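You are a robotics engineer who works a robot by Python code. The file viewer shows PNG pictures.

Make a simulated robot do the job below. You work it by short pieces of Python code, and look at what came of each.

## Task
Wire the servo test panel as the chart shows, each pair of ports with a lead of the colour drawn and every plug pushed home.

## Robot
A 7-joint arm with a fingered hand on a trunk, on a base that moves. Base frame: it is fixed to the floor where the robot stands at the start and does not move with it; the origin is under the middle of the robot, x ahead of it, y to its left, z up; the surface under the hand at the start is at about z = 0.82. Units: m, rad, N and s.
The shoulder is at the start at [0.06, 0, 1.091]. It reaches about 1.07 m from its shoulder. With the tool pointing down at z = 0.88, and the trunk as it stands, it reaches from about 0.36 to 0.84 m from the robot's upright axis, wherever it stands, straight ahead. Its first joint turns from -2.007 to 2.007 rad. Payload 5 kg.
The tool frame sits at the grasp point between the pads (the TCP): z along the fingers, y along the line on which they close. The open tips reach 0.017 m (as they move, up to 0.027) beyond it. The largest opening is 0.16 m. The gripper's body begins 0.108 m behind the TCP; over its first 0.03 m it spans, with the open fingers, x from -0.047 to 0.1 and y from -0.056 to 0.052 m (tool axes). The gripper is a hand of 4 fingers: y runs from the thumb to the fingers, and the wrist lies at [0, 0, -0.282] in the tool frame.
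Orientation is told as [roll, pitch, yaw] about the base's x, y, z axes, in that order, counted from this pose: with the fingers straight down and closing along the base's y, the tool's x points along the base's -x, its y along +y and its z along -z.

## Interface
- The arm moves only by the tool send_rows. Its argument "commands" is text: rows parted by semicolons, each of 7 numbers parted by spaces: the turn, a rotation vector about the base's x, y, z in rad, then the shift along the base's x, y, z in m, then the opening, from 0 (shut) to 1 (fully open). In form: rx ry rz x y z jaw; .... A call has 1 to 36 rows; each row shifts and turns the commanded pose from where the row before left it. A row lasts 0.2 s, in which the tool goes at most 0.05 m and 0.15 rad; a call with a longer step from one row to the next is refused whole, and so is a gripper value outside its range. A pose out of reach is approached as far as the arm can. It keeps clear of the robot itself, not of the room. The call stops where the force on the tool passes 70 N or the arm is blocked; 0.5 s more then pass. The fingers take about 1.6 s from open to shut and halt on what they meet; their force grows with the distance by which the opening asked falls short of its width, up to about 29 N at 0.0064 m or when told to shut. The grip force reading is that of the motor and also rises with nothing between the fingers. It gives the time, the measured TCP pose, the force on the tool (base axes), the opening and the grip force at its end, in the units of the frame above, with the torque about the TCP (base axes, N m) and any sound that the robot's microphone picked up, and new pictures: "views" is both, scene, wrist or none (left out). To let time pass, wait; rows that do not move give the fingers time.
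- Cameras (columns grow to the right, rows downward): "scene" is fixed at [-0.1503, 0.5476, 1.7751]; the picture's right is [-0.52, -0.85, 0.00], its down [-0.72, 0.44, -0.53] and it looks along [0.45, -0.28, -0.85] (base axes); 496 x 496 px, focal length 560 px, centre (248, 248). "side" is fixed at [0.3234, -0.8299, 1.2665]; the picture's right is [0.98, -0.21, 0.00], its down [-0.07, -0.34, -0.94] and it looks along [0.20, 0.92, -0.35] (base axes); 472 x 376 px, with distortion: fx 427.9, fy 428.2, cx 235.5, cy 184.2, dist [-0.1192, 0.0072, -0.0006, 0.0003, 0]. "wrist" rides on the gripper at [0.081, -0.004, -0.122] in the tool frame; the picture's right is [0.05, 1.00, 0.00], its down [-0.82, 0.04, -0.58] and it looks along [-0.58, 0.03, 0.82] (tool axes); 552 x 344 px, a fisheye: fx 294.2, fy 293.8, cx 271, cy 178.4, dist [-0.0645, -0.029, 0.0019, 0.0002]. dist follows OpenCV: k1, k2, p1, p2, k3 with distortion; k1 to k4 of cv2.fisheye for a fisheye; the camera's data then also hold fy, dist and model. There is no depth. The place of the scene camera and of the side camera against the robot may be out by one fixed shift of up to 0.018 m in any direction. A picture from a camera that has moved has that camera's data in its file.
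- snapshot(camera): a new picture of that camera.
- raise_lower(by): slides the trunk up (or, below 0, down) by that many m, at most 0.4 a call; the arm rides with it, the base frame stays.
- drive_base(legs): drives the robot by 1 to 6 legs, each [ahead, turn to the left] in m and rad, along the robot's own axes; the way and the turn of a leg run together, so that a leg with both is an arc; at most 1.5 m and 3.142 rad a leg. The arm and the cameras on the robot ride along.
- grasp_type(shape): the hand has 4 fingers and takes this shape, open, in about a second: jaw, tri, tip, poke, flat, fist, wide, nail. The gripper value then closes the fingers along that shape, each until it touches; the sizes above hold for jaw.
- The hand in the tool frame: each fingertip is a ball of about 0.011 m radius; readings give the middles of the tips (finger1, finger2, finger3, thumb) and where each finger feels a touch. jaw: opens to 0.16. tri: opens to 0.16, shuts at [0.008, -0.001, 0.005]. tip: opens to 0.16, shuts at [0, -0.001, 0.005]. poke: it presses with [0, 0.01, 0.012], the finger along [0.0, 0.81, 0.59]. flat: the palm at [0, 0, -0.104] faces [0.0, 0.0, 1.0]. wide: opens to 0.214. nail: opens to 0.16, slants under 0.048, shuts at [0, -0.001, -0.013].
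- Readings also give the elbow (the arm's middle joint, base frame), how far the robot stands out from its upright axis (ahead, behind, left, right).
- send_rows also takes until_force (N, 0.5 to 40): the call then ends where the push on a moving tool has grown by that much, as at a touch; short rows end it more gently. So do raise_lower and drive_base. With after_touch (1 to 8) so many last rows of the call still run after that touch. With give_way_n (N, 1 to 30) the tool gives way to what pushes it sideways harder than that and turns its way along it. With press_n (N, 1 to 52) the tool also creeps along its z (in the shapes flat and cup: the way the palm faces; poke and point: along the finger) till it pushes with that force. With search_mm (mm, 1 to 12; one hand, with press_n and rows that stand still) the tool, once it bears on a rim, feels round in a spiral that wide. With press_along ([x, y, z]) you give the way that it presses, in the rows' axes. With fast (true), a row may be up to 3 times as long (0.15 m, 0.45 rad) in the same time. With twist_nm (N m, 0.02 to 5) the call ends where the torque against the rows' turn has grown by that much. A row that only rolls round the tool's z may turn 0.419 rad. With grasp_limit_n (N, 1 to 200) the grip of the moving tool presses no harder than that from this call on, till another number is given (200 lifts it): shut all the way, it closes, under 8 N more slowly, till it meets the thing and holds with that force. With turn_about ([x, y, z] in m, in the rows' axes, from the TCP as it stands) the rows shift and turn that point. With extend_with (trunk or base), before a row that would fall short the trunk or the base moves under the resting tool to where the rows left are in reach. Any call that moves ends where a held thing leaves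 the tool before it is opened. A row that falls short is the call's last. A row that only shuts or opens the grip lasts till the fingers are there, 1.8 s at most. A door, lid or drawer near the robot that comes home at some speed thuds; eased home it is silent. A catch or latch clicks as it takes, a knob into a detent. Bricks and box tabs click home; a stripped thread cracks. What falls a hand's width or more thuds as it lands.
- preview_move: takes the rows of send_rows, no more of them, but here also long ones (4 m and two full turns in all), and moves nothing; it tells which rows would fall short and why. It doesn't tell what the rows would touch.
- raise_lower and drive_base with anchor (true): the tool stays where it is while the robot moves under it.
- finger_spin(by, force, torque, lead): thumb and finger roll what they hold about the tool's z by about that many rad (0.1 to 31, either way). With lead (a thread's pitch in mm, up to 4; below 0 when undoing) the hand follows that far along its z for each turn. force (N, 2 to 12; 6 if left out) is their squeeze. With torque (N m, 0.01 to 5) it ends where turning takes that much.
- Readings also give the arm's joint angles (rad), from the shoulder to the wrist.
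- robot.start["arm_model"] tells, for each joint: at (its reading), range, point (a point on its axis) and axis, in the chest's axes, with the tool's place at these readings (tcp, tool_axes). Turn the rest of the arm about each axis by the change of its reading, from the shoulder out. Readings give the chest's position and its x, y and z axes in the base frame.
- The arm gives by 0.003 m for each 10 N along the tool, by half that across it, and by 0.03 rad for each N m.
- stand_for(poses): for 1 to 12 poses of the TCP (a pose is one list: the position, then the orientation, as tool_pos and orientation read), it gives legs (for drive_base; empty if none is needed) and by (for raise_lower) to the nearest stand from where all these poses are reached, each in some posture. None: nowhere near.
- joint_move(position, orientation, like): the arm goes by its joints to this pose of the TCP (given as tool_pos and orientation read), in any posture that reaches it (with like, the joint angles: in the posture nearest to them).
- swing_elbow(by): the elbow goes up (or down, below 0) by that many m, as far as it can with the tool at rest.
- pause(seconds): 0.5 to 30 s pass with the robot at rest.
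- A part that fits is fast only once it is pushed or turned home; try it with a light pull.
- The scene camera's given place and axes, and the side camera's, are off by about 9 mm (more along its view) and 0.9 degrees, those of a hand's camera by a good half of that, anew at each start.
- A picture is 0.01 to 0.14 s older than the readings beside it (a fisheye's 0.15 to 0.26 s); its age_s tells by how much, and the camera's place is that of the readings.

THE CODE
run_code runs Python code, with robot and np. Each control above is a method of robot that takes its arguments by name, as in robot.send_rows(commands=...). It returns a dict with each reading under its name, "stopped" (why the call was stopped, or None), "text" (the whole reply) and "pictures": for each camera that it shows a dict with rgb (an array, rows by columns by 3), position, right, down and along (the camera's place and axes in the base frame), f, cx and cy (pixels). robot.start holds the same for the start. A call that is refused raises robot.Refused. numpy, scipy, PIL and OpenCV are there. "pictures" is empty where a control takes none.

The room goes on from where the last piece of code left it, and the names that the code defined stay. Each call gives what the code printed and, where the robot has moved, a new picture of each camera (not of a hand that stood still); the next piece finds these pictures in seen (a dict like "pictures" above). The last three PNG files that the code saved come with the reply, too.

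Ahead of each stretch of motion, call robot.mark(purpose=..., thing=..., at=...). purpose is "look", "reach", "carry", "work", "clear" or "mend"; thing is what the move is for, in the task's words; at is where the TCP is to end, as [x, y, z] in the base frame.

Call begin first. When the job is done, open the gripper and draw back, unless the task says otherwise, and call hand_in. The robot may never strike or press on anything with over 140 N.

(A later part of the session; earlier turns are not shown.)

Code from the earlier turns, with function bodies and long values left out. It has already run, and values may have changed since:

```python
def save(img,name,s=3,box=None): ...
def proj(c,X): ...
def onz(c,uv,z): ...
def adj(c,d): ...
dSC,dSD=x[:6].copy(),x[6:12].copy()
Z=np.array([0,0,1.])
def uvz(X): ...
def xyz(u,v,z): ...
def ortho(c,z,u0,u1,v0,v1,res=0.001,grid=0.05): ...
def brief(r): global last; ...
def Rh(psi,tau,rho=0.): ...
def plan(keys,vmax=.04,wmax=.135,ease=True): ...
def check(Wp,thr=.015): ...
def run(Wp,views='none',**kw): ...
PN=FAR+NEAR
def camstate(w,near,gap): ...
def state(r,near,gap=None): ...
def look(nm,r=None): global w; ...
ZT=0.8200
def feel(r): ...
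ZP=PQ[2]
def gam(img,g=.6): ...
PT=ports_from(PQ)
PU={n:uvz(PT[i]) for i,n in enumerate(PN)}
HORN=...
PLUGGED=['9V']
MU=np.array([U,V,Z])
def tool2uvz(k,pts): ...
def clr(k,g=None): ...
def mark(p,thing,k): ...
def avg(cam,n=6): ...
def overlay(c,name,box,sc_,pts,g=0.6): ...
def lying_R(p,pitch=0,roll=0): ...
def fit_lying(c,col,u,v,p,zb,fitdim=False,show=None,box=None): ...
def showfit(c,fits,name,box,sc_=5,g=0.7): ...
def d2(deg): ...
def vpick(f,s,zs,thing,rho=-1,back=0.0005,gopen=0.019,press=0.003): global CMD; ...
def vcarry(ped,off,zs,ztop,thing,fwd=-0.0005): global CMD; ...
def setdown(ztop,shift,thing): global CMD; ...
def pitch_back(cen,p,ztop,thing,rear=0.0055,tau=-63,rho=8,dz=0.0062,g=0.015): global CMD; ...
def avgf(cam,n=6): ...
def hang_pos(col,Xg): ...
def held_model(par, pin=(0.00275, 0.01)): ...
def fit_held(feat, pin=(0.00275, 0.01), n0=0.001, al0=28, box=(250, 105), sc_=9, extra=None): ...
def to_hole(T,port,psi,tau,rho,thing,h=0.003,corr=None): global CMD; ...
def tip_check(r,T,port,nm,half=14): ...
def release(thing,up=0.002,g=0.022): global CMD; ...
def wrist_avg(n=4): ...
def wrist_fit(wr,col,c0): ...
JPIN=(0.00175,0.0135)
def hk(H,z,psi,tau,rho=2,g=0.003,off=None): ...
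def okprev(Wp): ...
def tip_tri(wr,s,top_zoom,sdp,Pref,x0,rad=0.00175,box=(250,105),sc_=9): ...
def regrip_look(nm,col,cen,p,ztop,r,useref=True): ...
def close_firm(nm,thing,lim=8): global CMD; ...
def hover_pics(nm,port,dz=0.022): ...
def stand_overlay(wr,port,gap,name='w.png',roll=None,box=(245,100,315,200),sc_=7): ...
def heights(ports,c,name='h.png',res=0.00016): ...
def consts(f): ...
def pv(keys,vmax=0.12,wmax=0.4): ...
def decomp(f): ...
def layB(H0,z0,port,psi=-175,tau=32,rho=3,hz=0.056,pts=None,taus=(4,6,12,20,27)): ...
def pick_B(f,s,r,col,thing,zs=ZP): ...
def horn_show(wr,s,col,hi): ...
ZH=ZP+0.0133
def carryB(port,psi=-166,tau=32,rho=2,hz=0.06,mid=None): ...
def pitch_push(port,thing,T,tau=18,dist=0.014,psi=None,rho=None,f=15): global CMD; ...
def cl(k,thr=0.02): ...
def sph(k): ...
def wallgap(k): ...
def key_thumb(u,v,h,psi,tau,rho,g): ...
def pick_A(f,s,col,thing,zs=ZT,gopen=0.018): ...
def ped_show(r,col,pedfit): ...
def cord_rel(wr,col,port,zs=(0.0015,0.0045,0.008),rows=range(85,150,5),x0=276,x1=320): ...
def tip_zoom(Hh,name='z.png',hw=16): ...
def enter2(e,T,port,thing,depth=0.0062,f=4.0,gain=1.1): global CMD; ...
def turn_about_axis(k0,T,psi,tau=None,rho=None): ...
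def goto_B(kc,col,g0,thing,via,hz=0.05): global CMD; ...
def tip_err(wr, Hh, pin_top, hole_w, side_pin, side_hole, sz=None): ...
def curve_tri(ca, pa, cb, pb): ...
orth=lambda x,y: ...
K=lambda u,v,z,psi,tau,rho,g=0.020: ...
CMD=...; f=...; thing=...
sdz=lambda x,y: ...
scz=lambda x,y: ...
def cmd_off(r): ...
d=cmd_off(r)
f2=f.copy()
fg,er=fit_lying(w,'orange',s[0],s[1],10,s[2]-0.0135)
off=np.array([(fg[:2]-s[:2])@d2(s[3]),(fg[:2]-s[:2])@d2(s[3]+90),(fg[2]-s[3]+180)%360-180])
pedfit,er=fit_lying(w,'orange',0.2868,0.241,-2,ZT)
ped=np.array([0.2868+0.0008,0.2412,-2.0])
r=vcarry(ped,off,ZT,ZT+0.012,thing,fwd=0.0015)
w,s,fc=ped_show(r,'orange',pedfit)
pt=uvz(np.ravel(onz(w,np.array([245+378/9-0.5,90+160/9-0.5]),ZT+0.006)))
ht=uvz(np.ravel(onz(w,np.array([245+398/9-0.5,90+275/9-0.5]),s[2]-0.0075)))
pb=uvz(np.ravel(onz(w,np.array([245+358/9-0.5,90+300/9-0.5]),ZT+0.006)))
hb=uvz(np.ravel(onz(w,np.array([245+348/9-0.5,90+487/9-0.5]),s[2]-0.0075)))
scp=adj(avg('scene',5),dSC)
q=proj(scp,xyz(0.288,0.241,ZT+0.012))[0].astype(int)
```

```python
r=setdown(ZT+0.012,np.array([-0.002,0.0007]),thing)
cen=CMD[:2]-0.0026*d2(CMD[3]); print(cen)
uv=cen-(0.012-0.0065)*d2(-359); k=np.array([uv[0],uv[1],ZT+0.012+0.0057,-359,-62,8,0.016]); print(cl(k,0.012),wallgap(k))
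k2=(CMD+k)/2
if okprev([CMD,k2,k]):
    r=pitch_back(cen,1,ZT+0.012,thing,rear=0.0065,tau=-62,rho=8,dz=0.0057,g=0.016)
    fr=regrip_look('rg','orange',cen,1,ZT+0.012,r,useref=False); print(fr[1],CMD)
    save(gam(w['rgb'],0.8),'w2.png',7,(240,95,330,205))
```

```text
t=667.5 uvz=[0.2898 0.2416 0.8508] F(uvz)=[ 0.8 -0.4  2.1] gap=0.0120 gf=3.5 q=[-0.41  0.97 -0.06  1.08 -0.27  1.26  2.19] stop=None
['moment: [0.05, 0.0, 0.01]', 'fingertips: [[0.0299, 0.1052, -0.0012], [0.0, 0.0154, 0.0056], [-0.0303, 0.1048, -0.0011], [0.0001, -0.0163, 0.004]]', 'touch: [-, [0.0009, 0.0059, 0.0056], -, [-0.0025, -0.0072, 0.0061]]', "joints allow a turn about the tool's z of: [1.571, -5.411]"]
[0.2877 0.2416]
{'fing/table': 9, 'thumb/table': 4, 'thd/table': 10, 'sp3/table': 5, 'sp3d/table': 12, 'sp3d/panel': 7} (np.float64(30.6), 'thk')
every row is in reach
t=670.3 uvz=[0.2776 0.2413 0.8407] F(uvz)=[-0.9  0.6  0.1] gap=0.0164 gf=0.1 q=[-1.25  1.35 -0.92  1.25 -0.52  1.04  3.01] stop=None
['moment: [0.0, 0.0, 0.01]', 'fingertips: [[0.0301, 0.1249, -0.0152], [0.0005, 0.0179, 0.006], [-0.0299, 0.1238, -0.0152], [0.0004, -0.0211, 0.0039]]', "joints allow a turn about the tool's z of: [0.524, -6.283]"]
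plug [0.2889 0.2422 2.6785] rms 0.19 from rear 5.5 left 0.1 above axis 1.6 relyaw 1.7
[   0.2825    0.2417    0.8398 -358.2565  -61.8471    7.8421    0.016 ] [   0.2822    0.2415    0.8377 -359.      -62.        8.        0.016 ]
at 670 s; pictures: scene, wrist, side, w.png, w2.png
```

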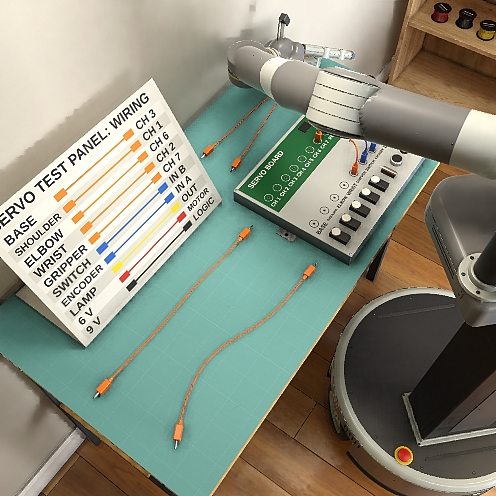

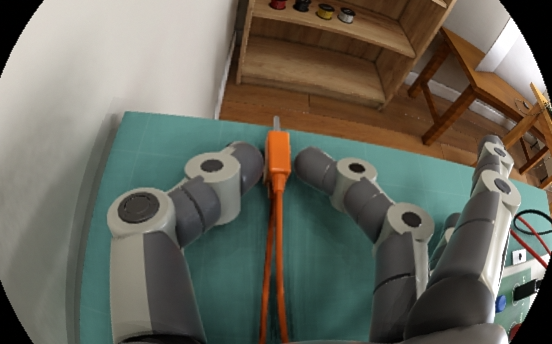

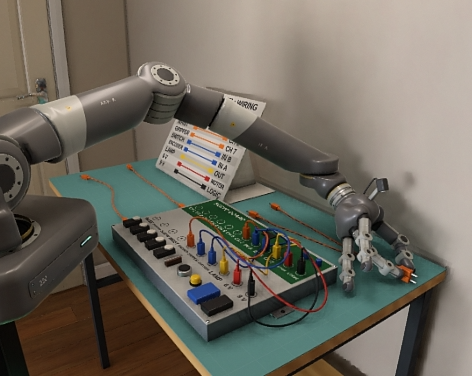

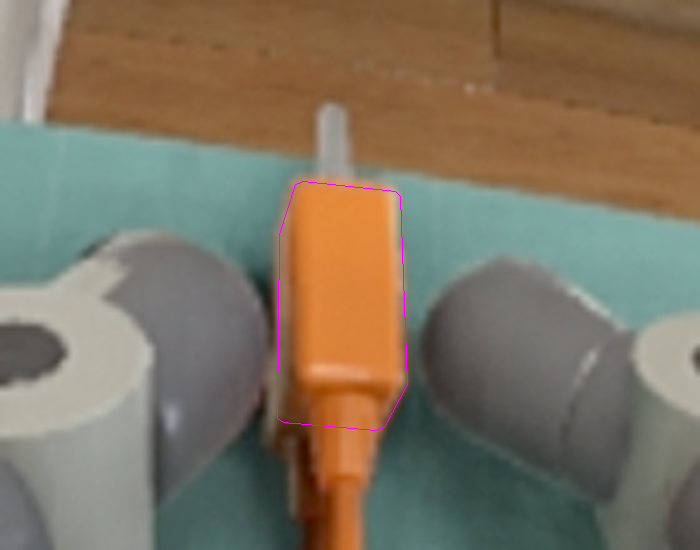

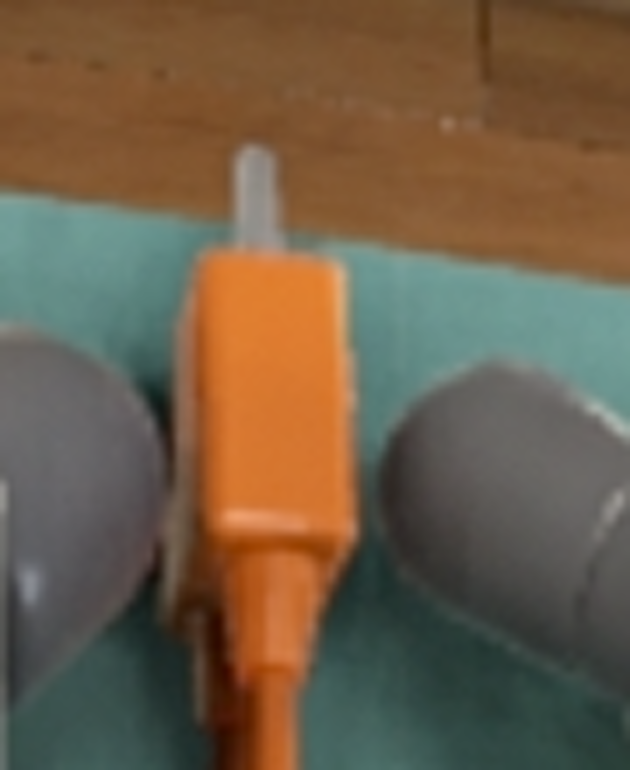

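```python
sd=adj(avgf('side',10),dSD)
q=proj(sd,xyz(0.288,0.241,ZT+0.012))[0].astype(int)
pts=[xyz(0.2889+a*0.012,0.2422+b*0.006,ZT+c) for a in(-1,1) for b in(-1,) for c in(0,0.012,0.024)]+[xyz(*fr[1][:3])]
sd8=dict(sd); sd8['rgb']=np.clip(sd['rgb'],0,255).astype(np.uint8)
overlay(sd8,'d.png',(q[0]-32,q[1]-26,q[0]+22,q[1]+18),18,pts,0.7)
wa=wrist_avg(4)
save(gam(np.clip(wa['rgb'],0,255).astype(np.uint8),0.8),'w2.png',9,(250,105,310,205))
```

```text
at 670 s; pictures: d.png, w2.png
```

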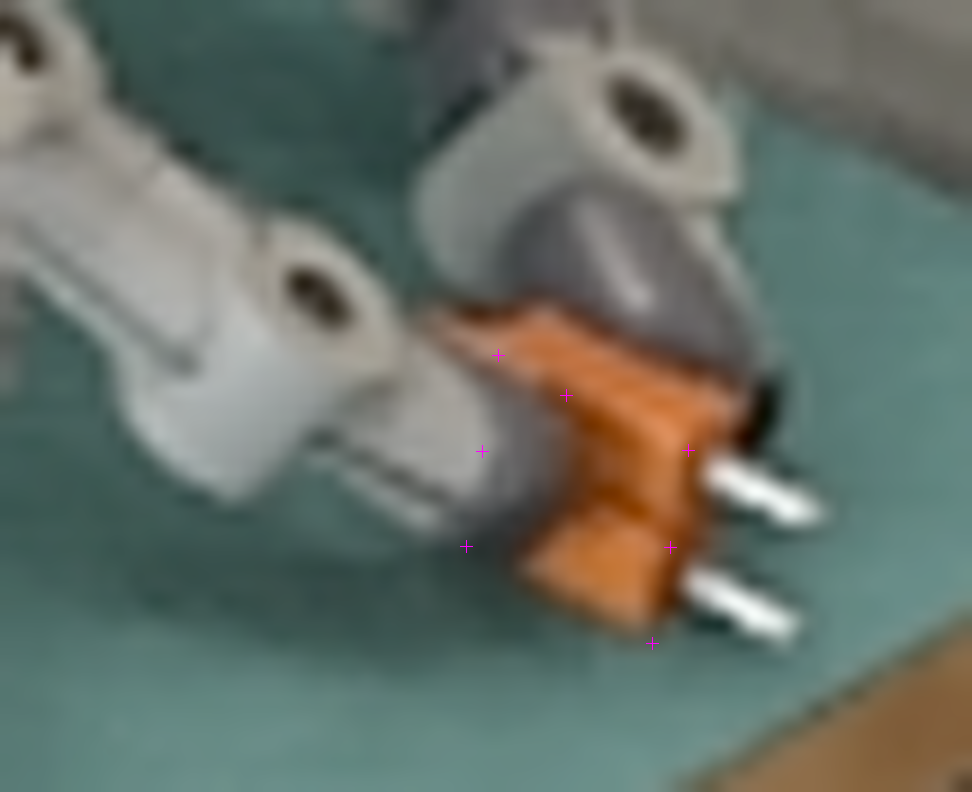

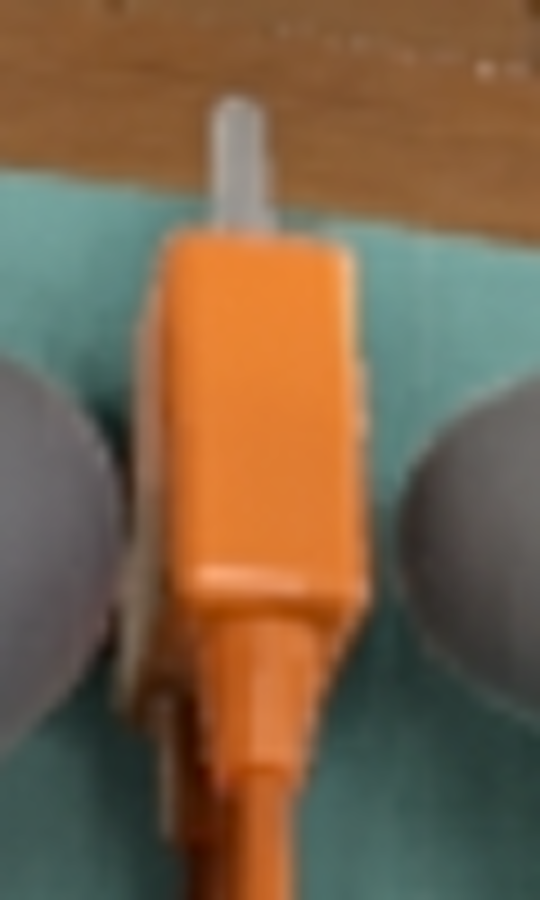

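```python
def close_firm(nm,thing,lim=8,g=0.003):
    global CMD
    k2=CMD.copy(); k2[6]=g
    mark('reach',thing,k2)
    r=run([CMD,k2,k2,k2],grasp_limit_n=lim,views='wrist'); CMD=k2.copy(); feel(r)
    w=look(nm,r); save(gam(w['rgb'],0.8),'w2.png',5,(210,95,350,205)); return r,w
r,w=close_firm('cf',thing)
scp=adj(avg('scene',4),dSC); fL,er=fit_lying(scp,'orange',-0.11,0.18,185,ZT); print(fL,er)
```

```text
t=672.0 uvz=[0.2774 0.2408 0.8412] F(uvz)=[-0.7 -0.6  1.7] gap=0.0083 gf=8.5 q=[-1.25  1.35 -0.92  1.25 -0.52  1.04  3.  ] stop=None
['moment: [-0.03, 0.21, -0.03]', 'fingertips: [[0.0297, 0.1033, 0.0019], [-0.0001, 0.013, 0.006], [-0.0291, 0.1061, -0.0009], [0.0003, -0.0163, 0.0034]]', 'touch: [-, [0.001, 0.0048, 0.0045], [-0.0383, 0.1039, 0.0041], [-0.0007, -0.0079, 0.0062]]', "joints allow a turn about the tool's z of: [0.524, -6.283]"]
[ -0.116    0.1803 186.6801   0.024    0.012 ] 0.0938771710660245
at 672 s; pictures: scene, wrist, side, w2.png
```

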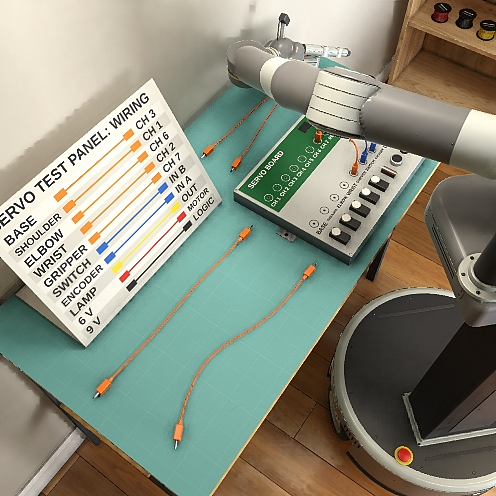

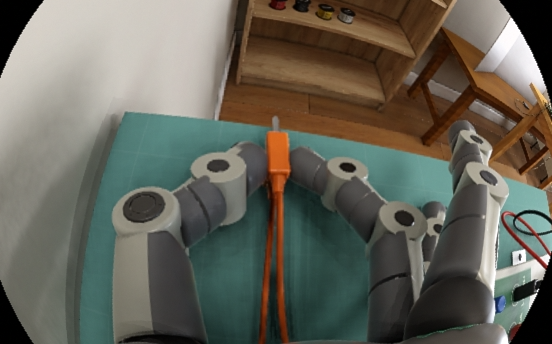

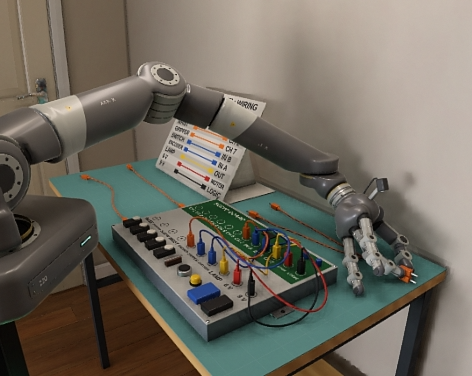

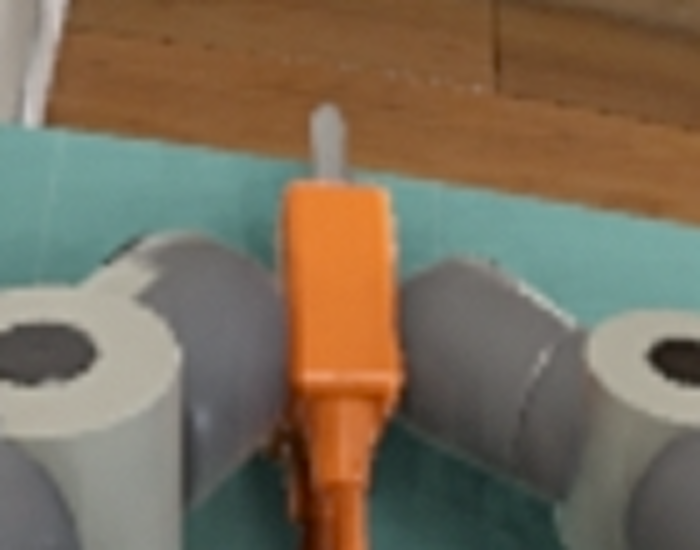

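```python
g=CMD[6]; K=lambda u,v,z,psi,tau,rho=3:np.array([u,v,z,psi,tau,rho,g])
k1=CMD.copy(); k1[2]+=0.018; k1[0]-=0.002
H0=np.array([-0.151,-0.079])
ks=[CMD.copy(),k1,K(0.258,0.237,ZT+0.09,-359,-54,7),K(0.185,0.225,ZT+0.215,-360,-32,5),K(0.065,0.208,ZT+0.315,-364,-6),K(-0.048,0.195,ZT+0.36,-370,10),K(-0.070,0.18,ZT+0.42,-366,8),
    hk((-0.115,0.11),1.272,-310,0,g=g),hk((-0.13,0.0),1.27,-228,1,g=g),hk(H0,1.252,-178,4,g=g)]
Wp=plan(ks,vmax=0.026,wmax=0.12); check(Wp); print(min(wallgap(k) for k in Wp)); ok=okprev(Wp)
if ok:
    mark('carry',thing,ks[-1])
    r=run(list(Wp)); CMD=ks[-1].copy(); feel(r); print([l for l in r['text'].split('\n') if 'out of reach' in l])
    r=robot.pause(seconds=4); brief(r)
    print([np.round(hang_pos('orange',xyz(H0[0],H0[1],0.90)),4) for i in range(2)])
```

```text
rows 52 tight: {'fing/table': (8, 0), 'thumb/table': (4, 0), 'thd/table': (10, 0), 'sp3/table': (-6, 0), 'sp3d/table': (4, 0)}
(np.float64(31.6), 'wr')
every row is in reach
t=677.7 uvz=[-0.0787  0.1648  1.2693] F(uvz)=[ 0.  -0.4 -0.2] gap=0.0083 gf=8.3 q=[-1.2   0.58 -0.66  0.76 -0.57  2.49  1.87] stop=None
t=683.3 uvz=[-0.1975 -0.081   1.2581] F(uvz)=[ 0.2 -0.1  0.3] gap=0.0083 gf=8.1 q=[-1.45 -0.09 -0.06  1.62 -0.74  2.   -0.1 ] stop=None
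['moment: [0.02, -0.04, 0.02]', 'fingertips: [[0.0298, 0.094, 0.0041], [-0.0001, 0.013, 0.006], [-0.0295, 0.094, 0.0047], [0.0003, -0.0163, 0.0034]]', 'touch: [-, [-0.0003, 0.0054, 0.0049], -, [-0.0002, -0.0076, 0.005]]', "joints allow a turn about the tool's z of: [3.142, -2.793]"]
[]
t=687.3 uvz=[-0.1977 -0.0805  1.2582] F(uvz)=[0.3 0.9 0.4] gap=0.0083 gf=7.8 q=[-1.45 -0.09 -0.06  1.62 -0.74  2.   -0.1 ] stop=None
[array([-0.1555, -0.0693,  0.9112]), array([-0.1558, -0.0697,  0.9115])]
at 687 s; pictures: scene, wrist, side
```

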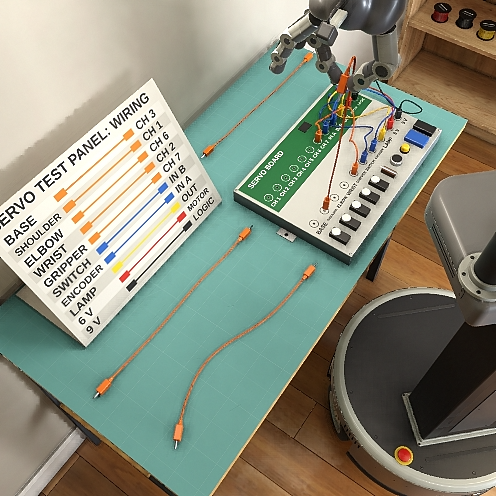

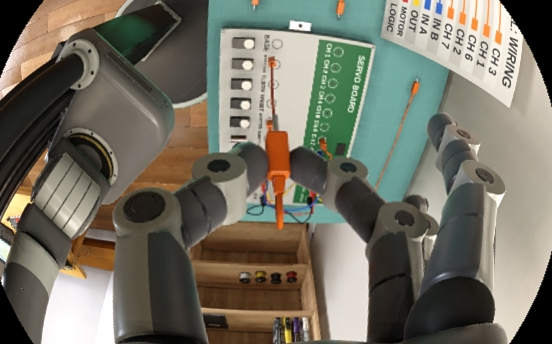

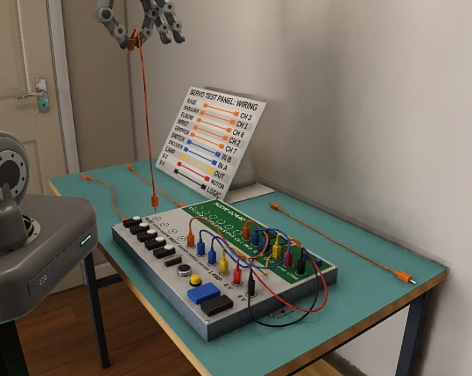

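```python
ks=layB(H0,1.2235,'CH6',psi=-175,tau=28,rho=3,hz=0.054,pts=[(0,0,0),(0.002,0.045,-0.021),(0.016,0.108,-0.065),(0.075,0.12,-0.125),(0.161,0.10,-0.205)])
print(np.round(ks,3))
Wp=plan(ks,vmax=0.018,wmax=0.1); check(Wp); ok=okprev(Wp)
if ok:
    mark('carry',thing,ks[-1])
    r=run(list(Wp)+[ks[-1]]*2,views='wrist'); CMD=ks[-1].copy(); feel(r)
    w,wr,s,sdp=hover_pics('hv6','CH6')
    scp=adj(avg('scene',3),dSC); save(ortho(scp,ZP+0.003,-0.23,0.15,-0.16,0.14,0.0005),'s.png',1)
```

```text
[[  -0.199   -0.081    1.252 -178.       4.       2.       0.003]
 [  -0.199   -0.083    1.224 -175.       4.       2.       0.003]
 [  -0.196   -0.038    1.203 -175.       6.       2.       0.003]
 [  -0.179    0.025    1.158 -175.      12.       2.       0.003]
 [  -0.115    0.038    1.098 -175.      20.       2.       0.003]
 [  -0.025    0.018    1.018 -175.      27.       2.       0.003]
 [  -0.015    0.041    0.95  -175.      28.       3.       0.003]
 [  -0.01     0.054    0.91  -175.      28.       3.       0.003]]
rows 29 tight: {}
every row is in reach
t=694.3 uvz=[-0.0104  0.0523  0.9168] F(uvz)=[0.5 0.3 0.2] gap=0.0078 gf=8.3 q=[-1.35  0.4  -0.27  2.04 -0.78  0.99  0.32] stop=None
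['moment: [0.02, -0.02, 0.01]', 'fingertips: [[0.0298, 0.094, 0.0041], [0.0002, 0.014, 0.0072], [-0.0295, 0.094, 0.0047], [-0.0001, -0.0165, 0.0043]]', 'touch: [-, [-0.0003, 0.0059, 0.0057], -, [-0.0003, -0.0065, 0.0048]]', "joints allow a turn about the tool's z of: [2.967, -3.491]"]
rings ['CH5', 'CH6', 'CH7', 'WRIST', 'GRIPPER', 'SWITCH'] d [-0.7 -1.   0.6 -1.6 -3.6 -2.1] rms 0.09
[  -0.0094    0.0537    0.9118 -175.0097   27.9896    2.659     0.003 ] [  -0.0092    0.0529    0.9118 -175.0291   27.7045    2.5876    0.0078]
side axis [0.57 0.82] centre col 740 12.5 px/mm; z=0 at row 735
at 694 s; pictures: scene, wrist, side, w.png, s.png
```

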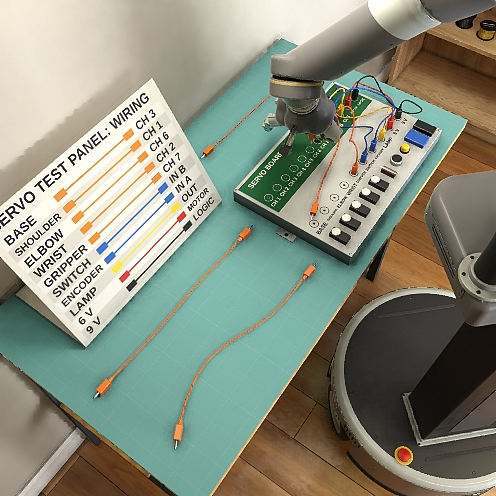

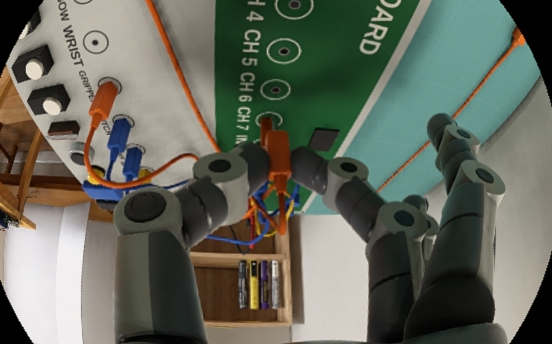

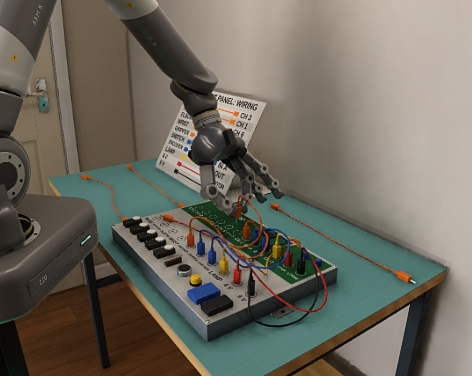

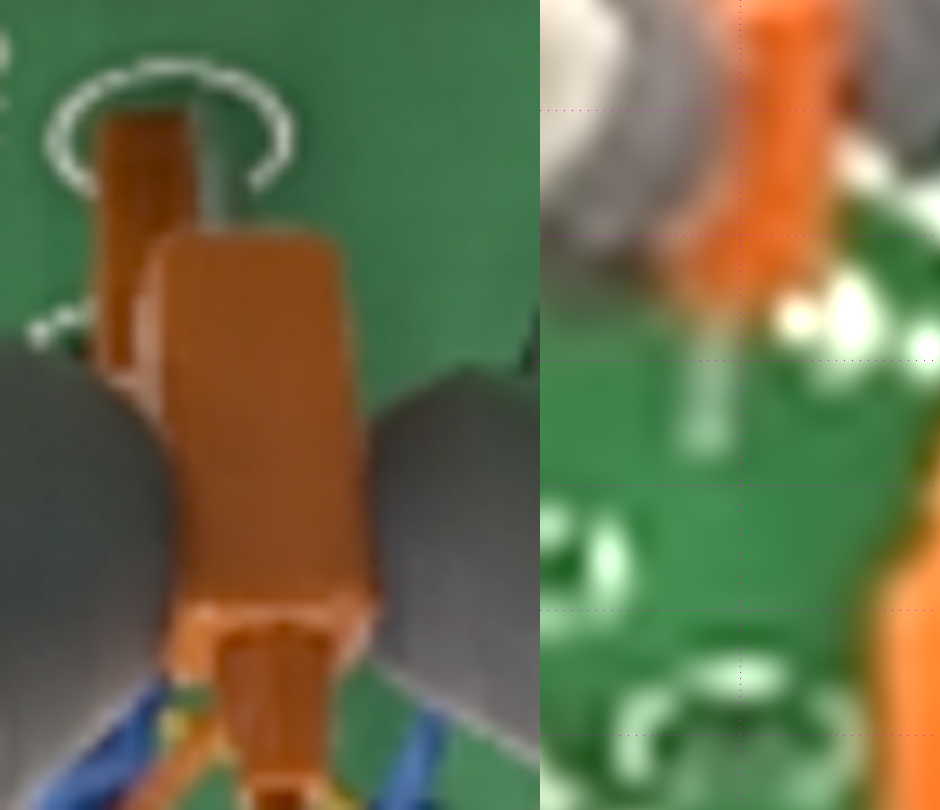

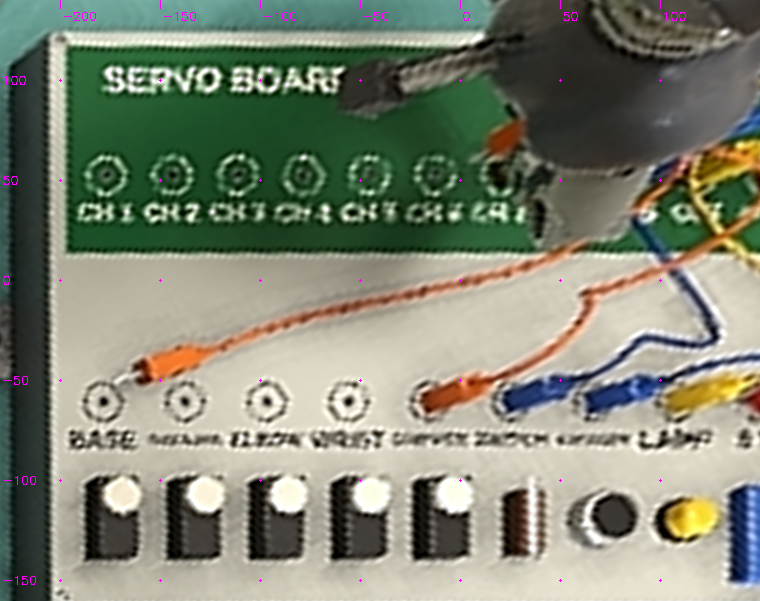

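```python
Hh=PT[PN.index('CH6')]
par,Tf=fit_held(dict(tip=(208,97),fl=(165,238),fr=(338,235),rl=(182,608),rr=(375,603)),pin=JPIN,n0=0.001,al0=28)
T=tip_tri(wr,s,(208,97),sdp,Hh+0.022*Z,-0.0027)
Rm=held_model(par,JPIN)[1]
for tau,rho in((28,3),(28,0),(28,-2),(30,0)):
    a=MU@Rh(-175,tau,rho)@Rm[:,0]; print(tau,rho,np.round(np.degrees(a[:2]),1), cl(np.array([PU['CH6'][0],PU['CH6'][1],ZP+0.02,-175,tau,rho,0.005]),0.008))
```

```text
par [ 3.  -1.   4.5 35.1 -6.1  7.6] sd [0.5 0.1 0.8 0.7 0.3 1.4] tip [ 0.0176 -0.0037  0.0253] res [-1.4  1.4 -2.7  0.3 -1.3  2.4  1.5 -1.1  0.2 -0.2 -0.8  1.2  0.9]
tip [-0.011   0.0513  0.8803] rel ref [-1.2 -2.5  1.8] T [ 0.0163 -0.0037  0.0269] len 31.7 ang 31.3
28 3 [-6.7 -3.7] {}
28 0 [-6.4 -6.7] {}
28 -2 [-6.3 -8.7] {}
30 0 [-4.5 -6.5] {}
at 694 s; pictures: none, as the robot has not moved
```

```python
r=to_hole(T,'CH6',-175,31,5.5,thing,corr=np.array([-0.0007,0,-0.0003])); feel(r)
w,wr,s,E=tip_check(r,T,'CH6','tc6'); tip_zoom(Hh)
```

```text
t=695.7 uvz=[-0.0109  0.054   0.8971] F(uvz)=[ 0.2 -0.2 -0.5] gap=0.0078 gf=8.3 q=[-1.39  0.44 -0.3   2.07 -0.84  0.93  0.48] stop=None
['moment: [0.0, -0.01, -0.01]', 'fingertips: [[0.0298, 0.094, 0.0041], [0.0002, 0.014, 0.0072], [-0.0295, 0.094, 0.0047], [-0.0001, -0.0165, 0.0043]]', 'touch: [-, [0.0004, 0.0066, 0.0062], -, [-0.0003, -0.0059, 0.005]]', "joints allow a turn about the tool's z of: [2.793, -3.665]"]
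rings ['CH4', 'CH5', 'CH6', 'ELBOW', 'WRIST', 'GRIPPER', 'SWITCH'] d [-0.7 -0.9  0.4  0.7 -1.6  0.8] rms 0.14
state [  -0.0098    0.0544    0.8932 -175.298    30.6208    5.1461    0.003 ] tip err mm [-0.2 -0.4  5.1]
hole px [305 185] side axis [0.57 0.82] 18 px/mm centre col 864
at 696 s; pictures: scene, wrist, side, t.png, z.png
```

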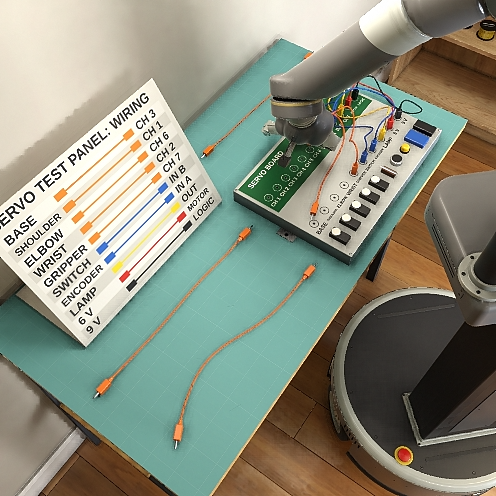

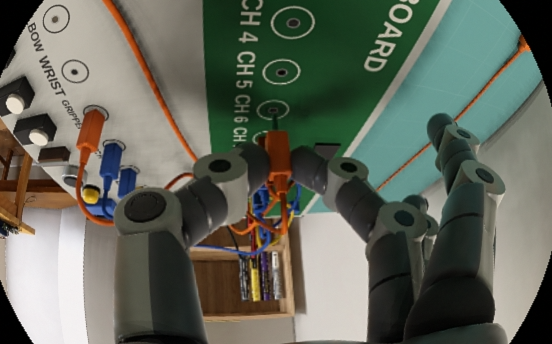

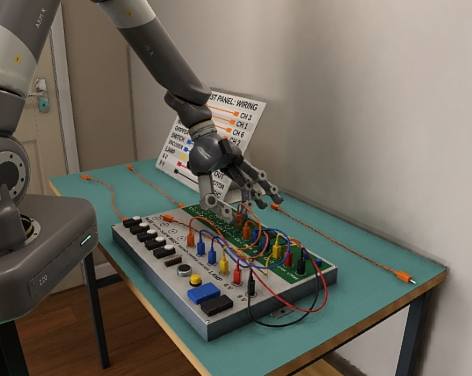

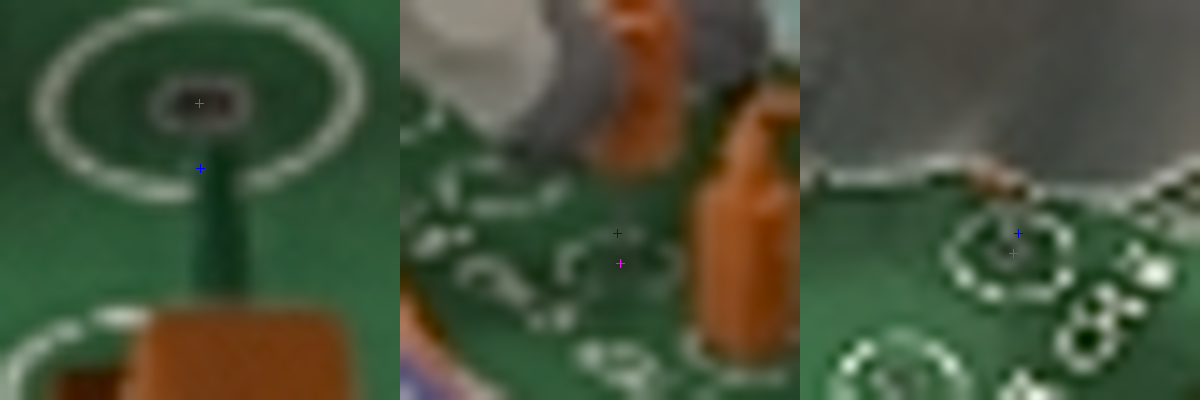

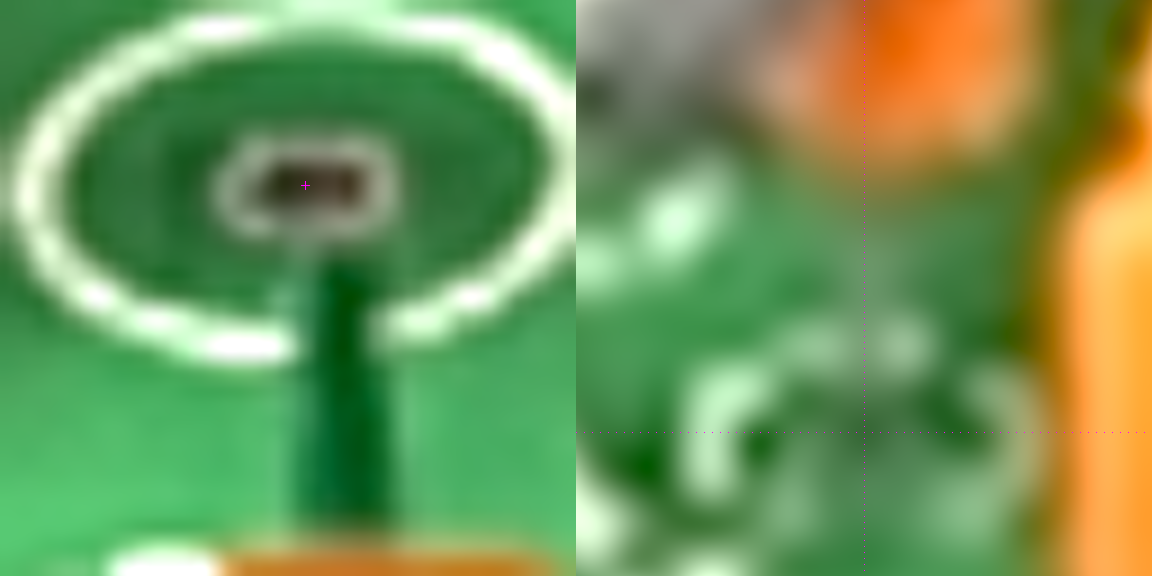

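```python
E=tip_err(wr,Hh,(328,250),(308,186),(872,None),(866,432))
r,w,wr,s,dep=enter2(E,T,'CH6',thing,depth=0.0068,f=3.5)
```

```text
tip err mm [0.11 0.33 3.06] res [-0. -0.  0.]
t=698.2 uvz=[-0.0129  0.0531  0.8877] F(uvz)=[0.4 0.5 3. ] gap=0.0079 gf=7.7 q=[-1.4   0.46 -0.29  2.08 -0.84  0.91  0.5 ] stop=None
rings ['CH4', 'CH5', 'CH6', 'ELBOW', 'WRIST', 'GRIPPER', 'SWITCH'] d [-0.8 -0.5  1.5  1.  -2.8  0.3] rms 0.13
tip depth mm 3.0 []
['moment: [-0.04, 0.0, -0.02]', 'fingertips: [[0.0298, 0.094, 0.0041], [0.0002, 0.014, 0.0072], [-0.0295, 0.094, 0.0047], [0.0006, -0.0165, 0.0028]]', 'touch: [-, [0.0, 0.006, 0.0053], -, [0.0, -0.0059, 0.0055]]', "joints allow a turn about the tool's z of: [2.793, -3.665]"]
at 698 s; pictures: scene, wrist, side, w.png
```

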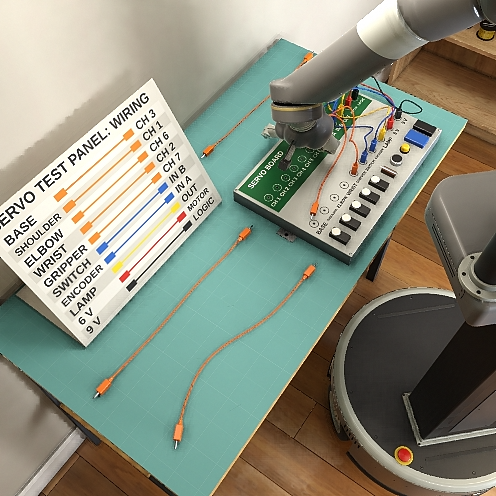

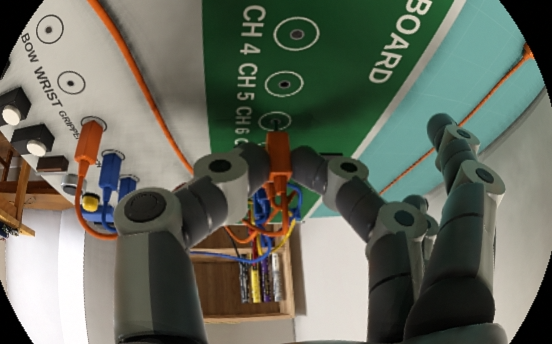

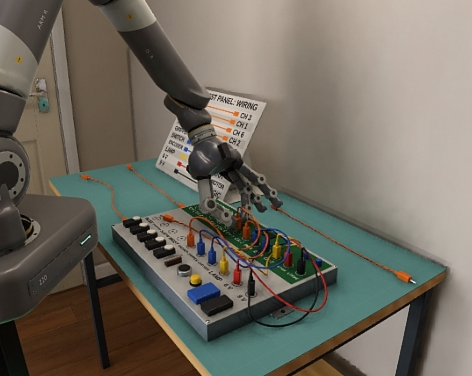

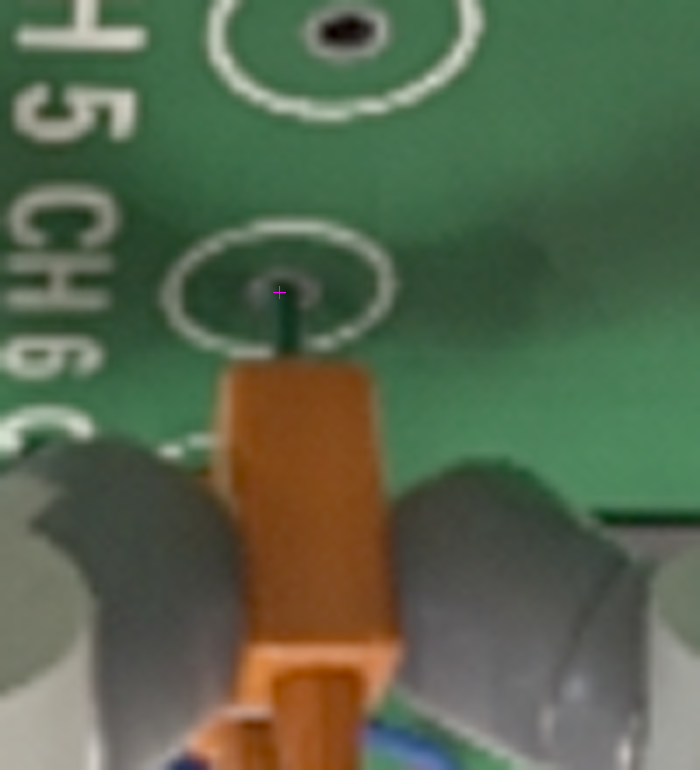

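```python
print(s,CMD)
r,w,wr,s=pitch_push('CH6',thing,T,tau=29,dist=0.0155,rho=4.5,f=15)
```

```text
[  -0.0103    0.0537    0.8851 -175.2526   30.6425    5.2002    0.003 ] [  -0.0106    0.0542    0.881  -175.       31.        5.5       0.003 ]
rows 1 tight: {'fing/panel': (10, 0), 'thumb/panel': (8, 0)}
t=698.9 uvz=[-0.0125  0.0533  0.8876] F(uvz)=[1.  0.5 2.3] gap=0.0079 gf=8.3 q=[-1.36  0.45 -0.28  2.07 -0.8   0.91  0.44] stop=None
['moment: [-0.05, -0.01, 0.01]', 'fingertips: [[0.0298, 0.094, 0.0041], [0.0002, 0.014, 0.0072], [-0.0295, 0.094, 0.0047], [0.0006, -0.0165, 0.0028]]', 'touch: [-, [0.0003, 0.0062, 0.0067], -, [-0.0003, -0.005, 0.0053]]', "joints allow a turn about the tool's z of: [2.967, -3.665]"]
t=701.5 uvz=[-0.0118  0.0535  0.8777] F(uvz)=[ 1.5 -1.2 15.9] gap=0.0087 gf=15.8 q=[-1.36  0.48 -0.28  2.07 -0.8   0.88  0.47] stop=None
['moment: [-0.05, -0.04, 0.03]', 'fingertips: [[0.0303, 0.0958, 0.004], [0.0009, 0.0133, 0.0052], [-0.0307, 0.0952, 0.0031], [0.0, -0.0152, 0.0029]]', 'touch: [-, [0.0002, 0.0058, 0.0057], -, [-0.0004, -0.0057, 0.0044]]', "joints allow a turn about the tool's z of: [2.967, -3.665]"]
rings ['CH4', 'CH5', 'ELBOW', 'WRIST', 'GRIPPER', 'SWITCH'] d [-0.1  0.3  0.5  0.2 -2.3  0.5] rms 0.12
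['heard: snap'] pinch h mm 17.3 cmd-act -8.3 tip depth None
at 702 s; pictures: scene, wrist, side, w.png, t.png
```

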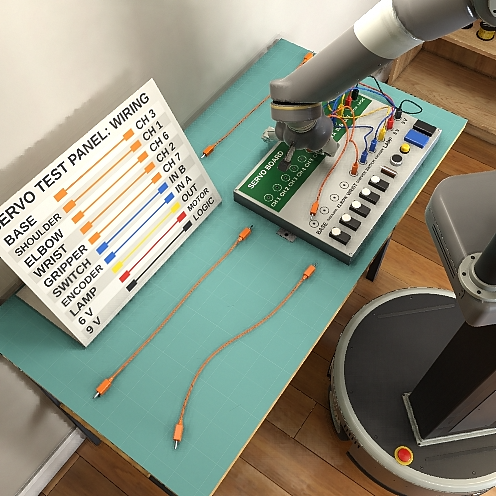

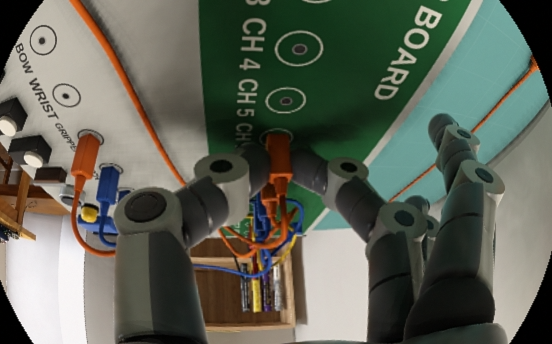

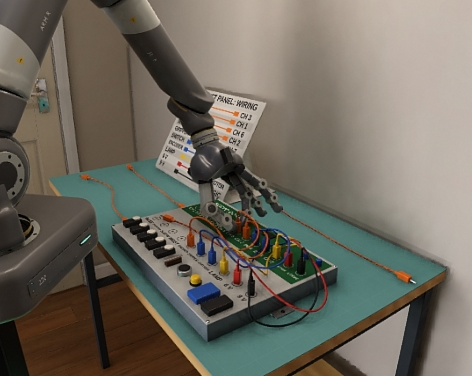

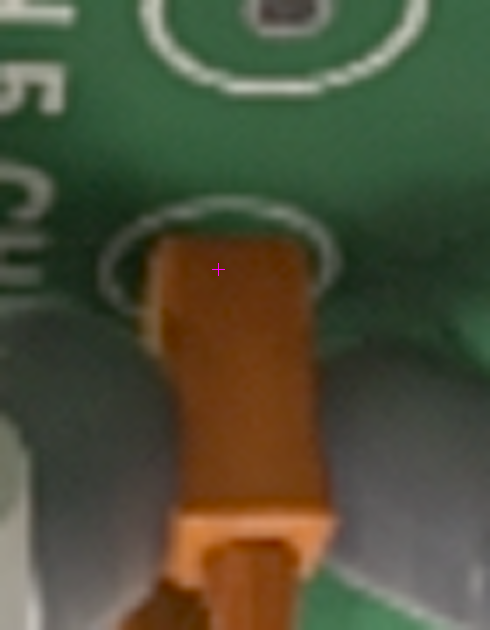

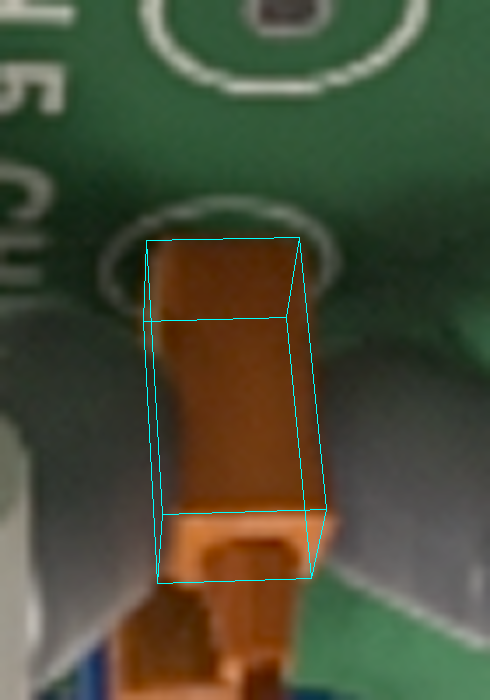

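```python
kc=release(thing,up=0.0065,g=0.022); PLUGGED.append('CH6')
thing='orange lead for ELBOW, second plug'
out=goto_B(kc,'orange',(-0.150,-0.043,-160),thing,[np.array([-0.06,0.035,ZP+0.078,-171,17,2,0.022])])
```

```text
t=703.2 uvz=[-0.0123  0.0526  0.8796] F(uvz)=[0.4 0.3 0.2] gap=0.0205 gf=0.2 q=[-1.36  0.47 -0.27  2.07 -0.8   0.89  0.47] stop=None
[  -0.1483   -0.0426 -164.3857    0.024     0.012 ] 0.12816800050841193
{'th': (4.8, 0), 'fi': (2.7, 0), 'nail': (0.0, 0), 'sp': (17.9, 0)} {'fing/panel': 3, 'thumb/panel': 4}
rows 9 tight: {'fing/panel': (7, 0), 'fing/CH6': (3, 1), 'thumb/panel': (4, 0), 'thumb/CH6': (5, 0)}
every row is in reach
t=705.4 uvz=[-0.1474 -0.0423  0.9128] F(uvz)=[ 0.5 -0.2  0.8] gap=0.0203 gf=0.0 q=[-1.18  0.21 -0.01  2.2  -0.22  0.88 -0.14] stop=None
['moment: [0.02, -0.01, -0.04]', 'fingertips: [[0.0294, 0.1236, -0.0146], [-0.0002, 0.0205, 0.0062], [-0.0304, 0.125, -0.0152], [-0.0003, -0.0238, 0.0035]]', "joints allow a turn about the tool's z of: [3.316, -2.967]"]
rings ['CH1', 'CH2', 'CH4', 'CH5', 'CH6', 'BASE', 'SHOULDER', 'GRIPPER'] d [ 1.  -0.5  1.  -4.6 -7.7 -4.3] rms 0.16
[  -0.1461   -0.0409    0.9095 -164.5549    0.2616   -1.5527    0.022 ] [  -0.1485   -0.0426    0.9078 -164.3497   -0.172    -1.7762    0.0203]
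[  -0.149    -0.043  -163.9536    0.024     0.012 ] 0.09333104637684617
at 705 s; pictures: scene, wrist, side, w.png
```

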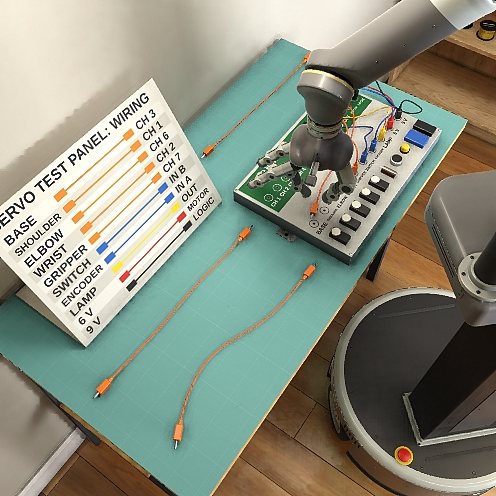

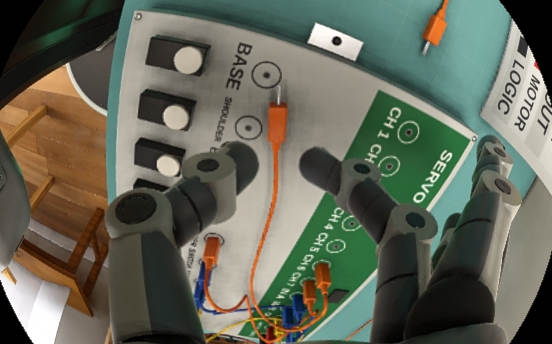

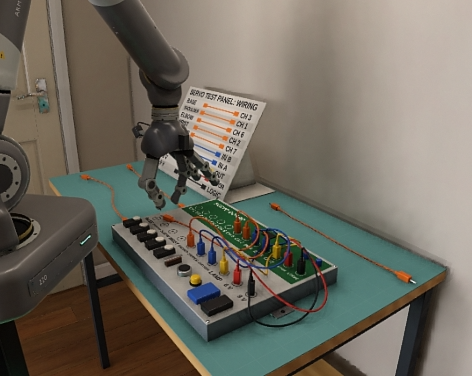

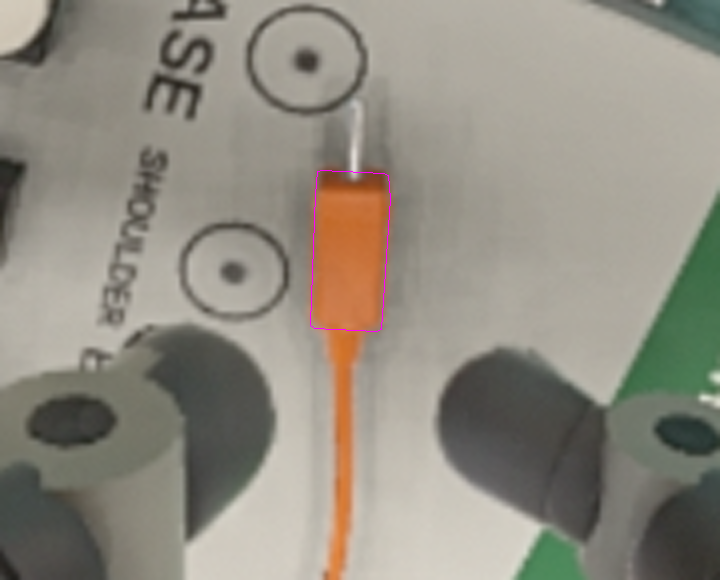

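```python
r,f,s=out
r,off=pick_B(f,s,r,'orange',thing)
for psi in(-96,-105,-115):
    for rho in(-3,0,3):
        uv=HORN[0][:2]-0.006*d2(psi); k=np.array([uv[0],uv[1],ZH+0.0065,psi,-61,rho,0.0155]); c=clr(k); print(psi,rho,c['th'],c['fi'],c['nail'],cl(k,0.006))
```

```text
t=707.8 uvz=[-0.1491 -0.0425  0.874 ] F(uvz)=[0.1 1.3 3.9] gap=0.0110 gf=3.7 q=[-1.18  0.29  0.    2.23 -0.18  0.76 -0.1 ] stop=None
['moment: [0.01, -0.01, -0.02]', 'fingertips: [[0.0304, 0.1145, -0.0063], [0.0005, 0.0148, 0.0058], [-0.0306, 0.1141, -0.0055], [-0.0002, -0.0158, 0.004]]', 'touch: [-, [-0.001, 0.0098, 0.0131], -, [-0.0009, -0.0073, 0.0071]]', "joints allow a turn about the tool's z of: [3.316, -3.491]"]
[  -0.1497   -0.042     0.8695 -163.9076   -0.2629   -1.5921    0.007 ] [  -0.1502   -0.0428    0.869  -163.8317   -0.2866   -1.547     0.011 ] [  -0.1508   -0.0442    0.867  -163.9536    0.       -1.        0.007 ]
[  -0.1488   -0.0412 -168.2492    0.024     0.012 ] 0.23116053759773714
off [-0.0011 -0.0005 -4.3416]
-96 -3 (1.6, 2) (-2.1, 0) (3.4, 0) {'fing/servos': -1, 'thumb/servos': 3}
-96 0 (0.2, 3) (-1.4, 0) (4.1, 0) {'fing/servos': 0, 'thumb/servos': 2}
-96 3 (-1.1, 3) (-0.6, 0) (3.1, 0) {'fing/servos': 0, 'thumb/servos': 1}
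-105 -3 (0.3, 3) (-2.9, 0) (4.4, 0) {'fing/servos': -2, 'thumb/servos': 3}
-105 0 (-1.0, 3) (-2.2, 0) (4.5, 0) {'fing/servos': -1, 'thumb/servos': 2}
-105 3 (-2.3, 4) (-1.4, 0) (3.1, 0) {'fing/servos': 0, 'thumb/servos': 2}
-115 -3 (-0.4, 3) (-3.6, 0) (6.0, 0) {'fing/servos': -3, 'thumb/servos': 3}
-115 0 (-1.7, 3) (-2.8, 0) (4.5, 0) {'fing/servos': -2, 'thumb/servos': 2}
-115 3 (-3.1, 3) (-2.0, 0) (3.1, 0) {'fing/servos': -1, 'thumb/servos': 2, 'thd/servos': 5}
at 708 s; pictures: scene, wrist, side, w.png
```

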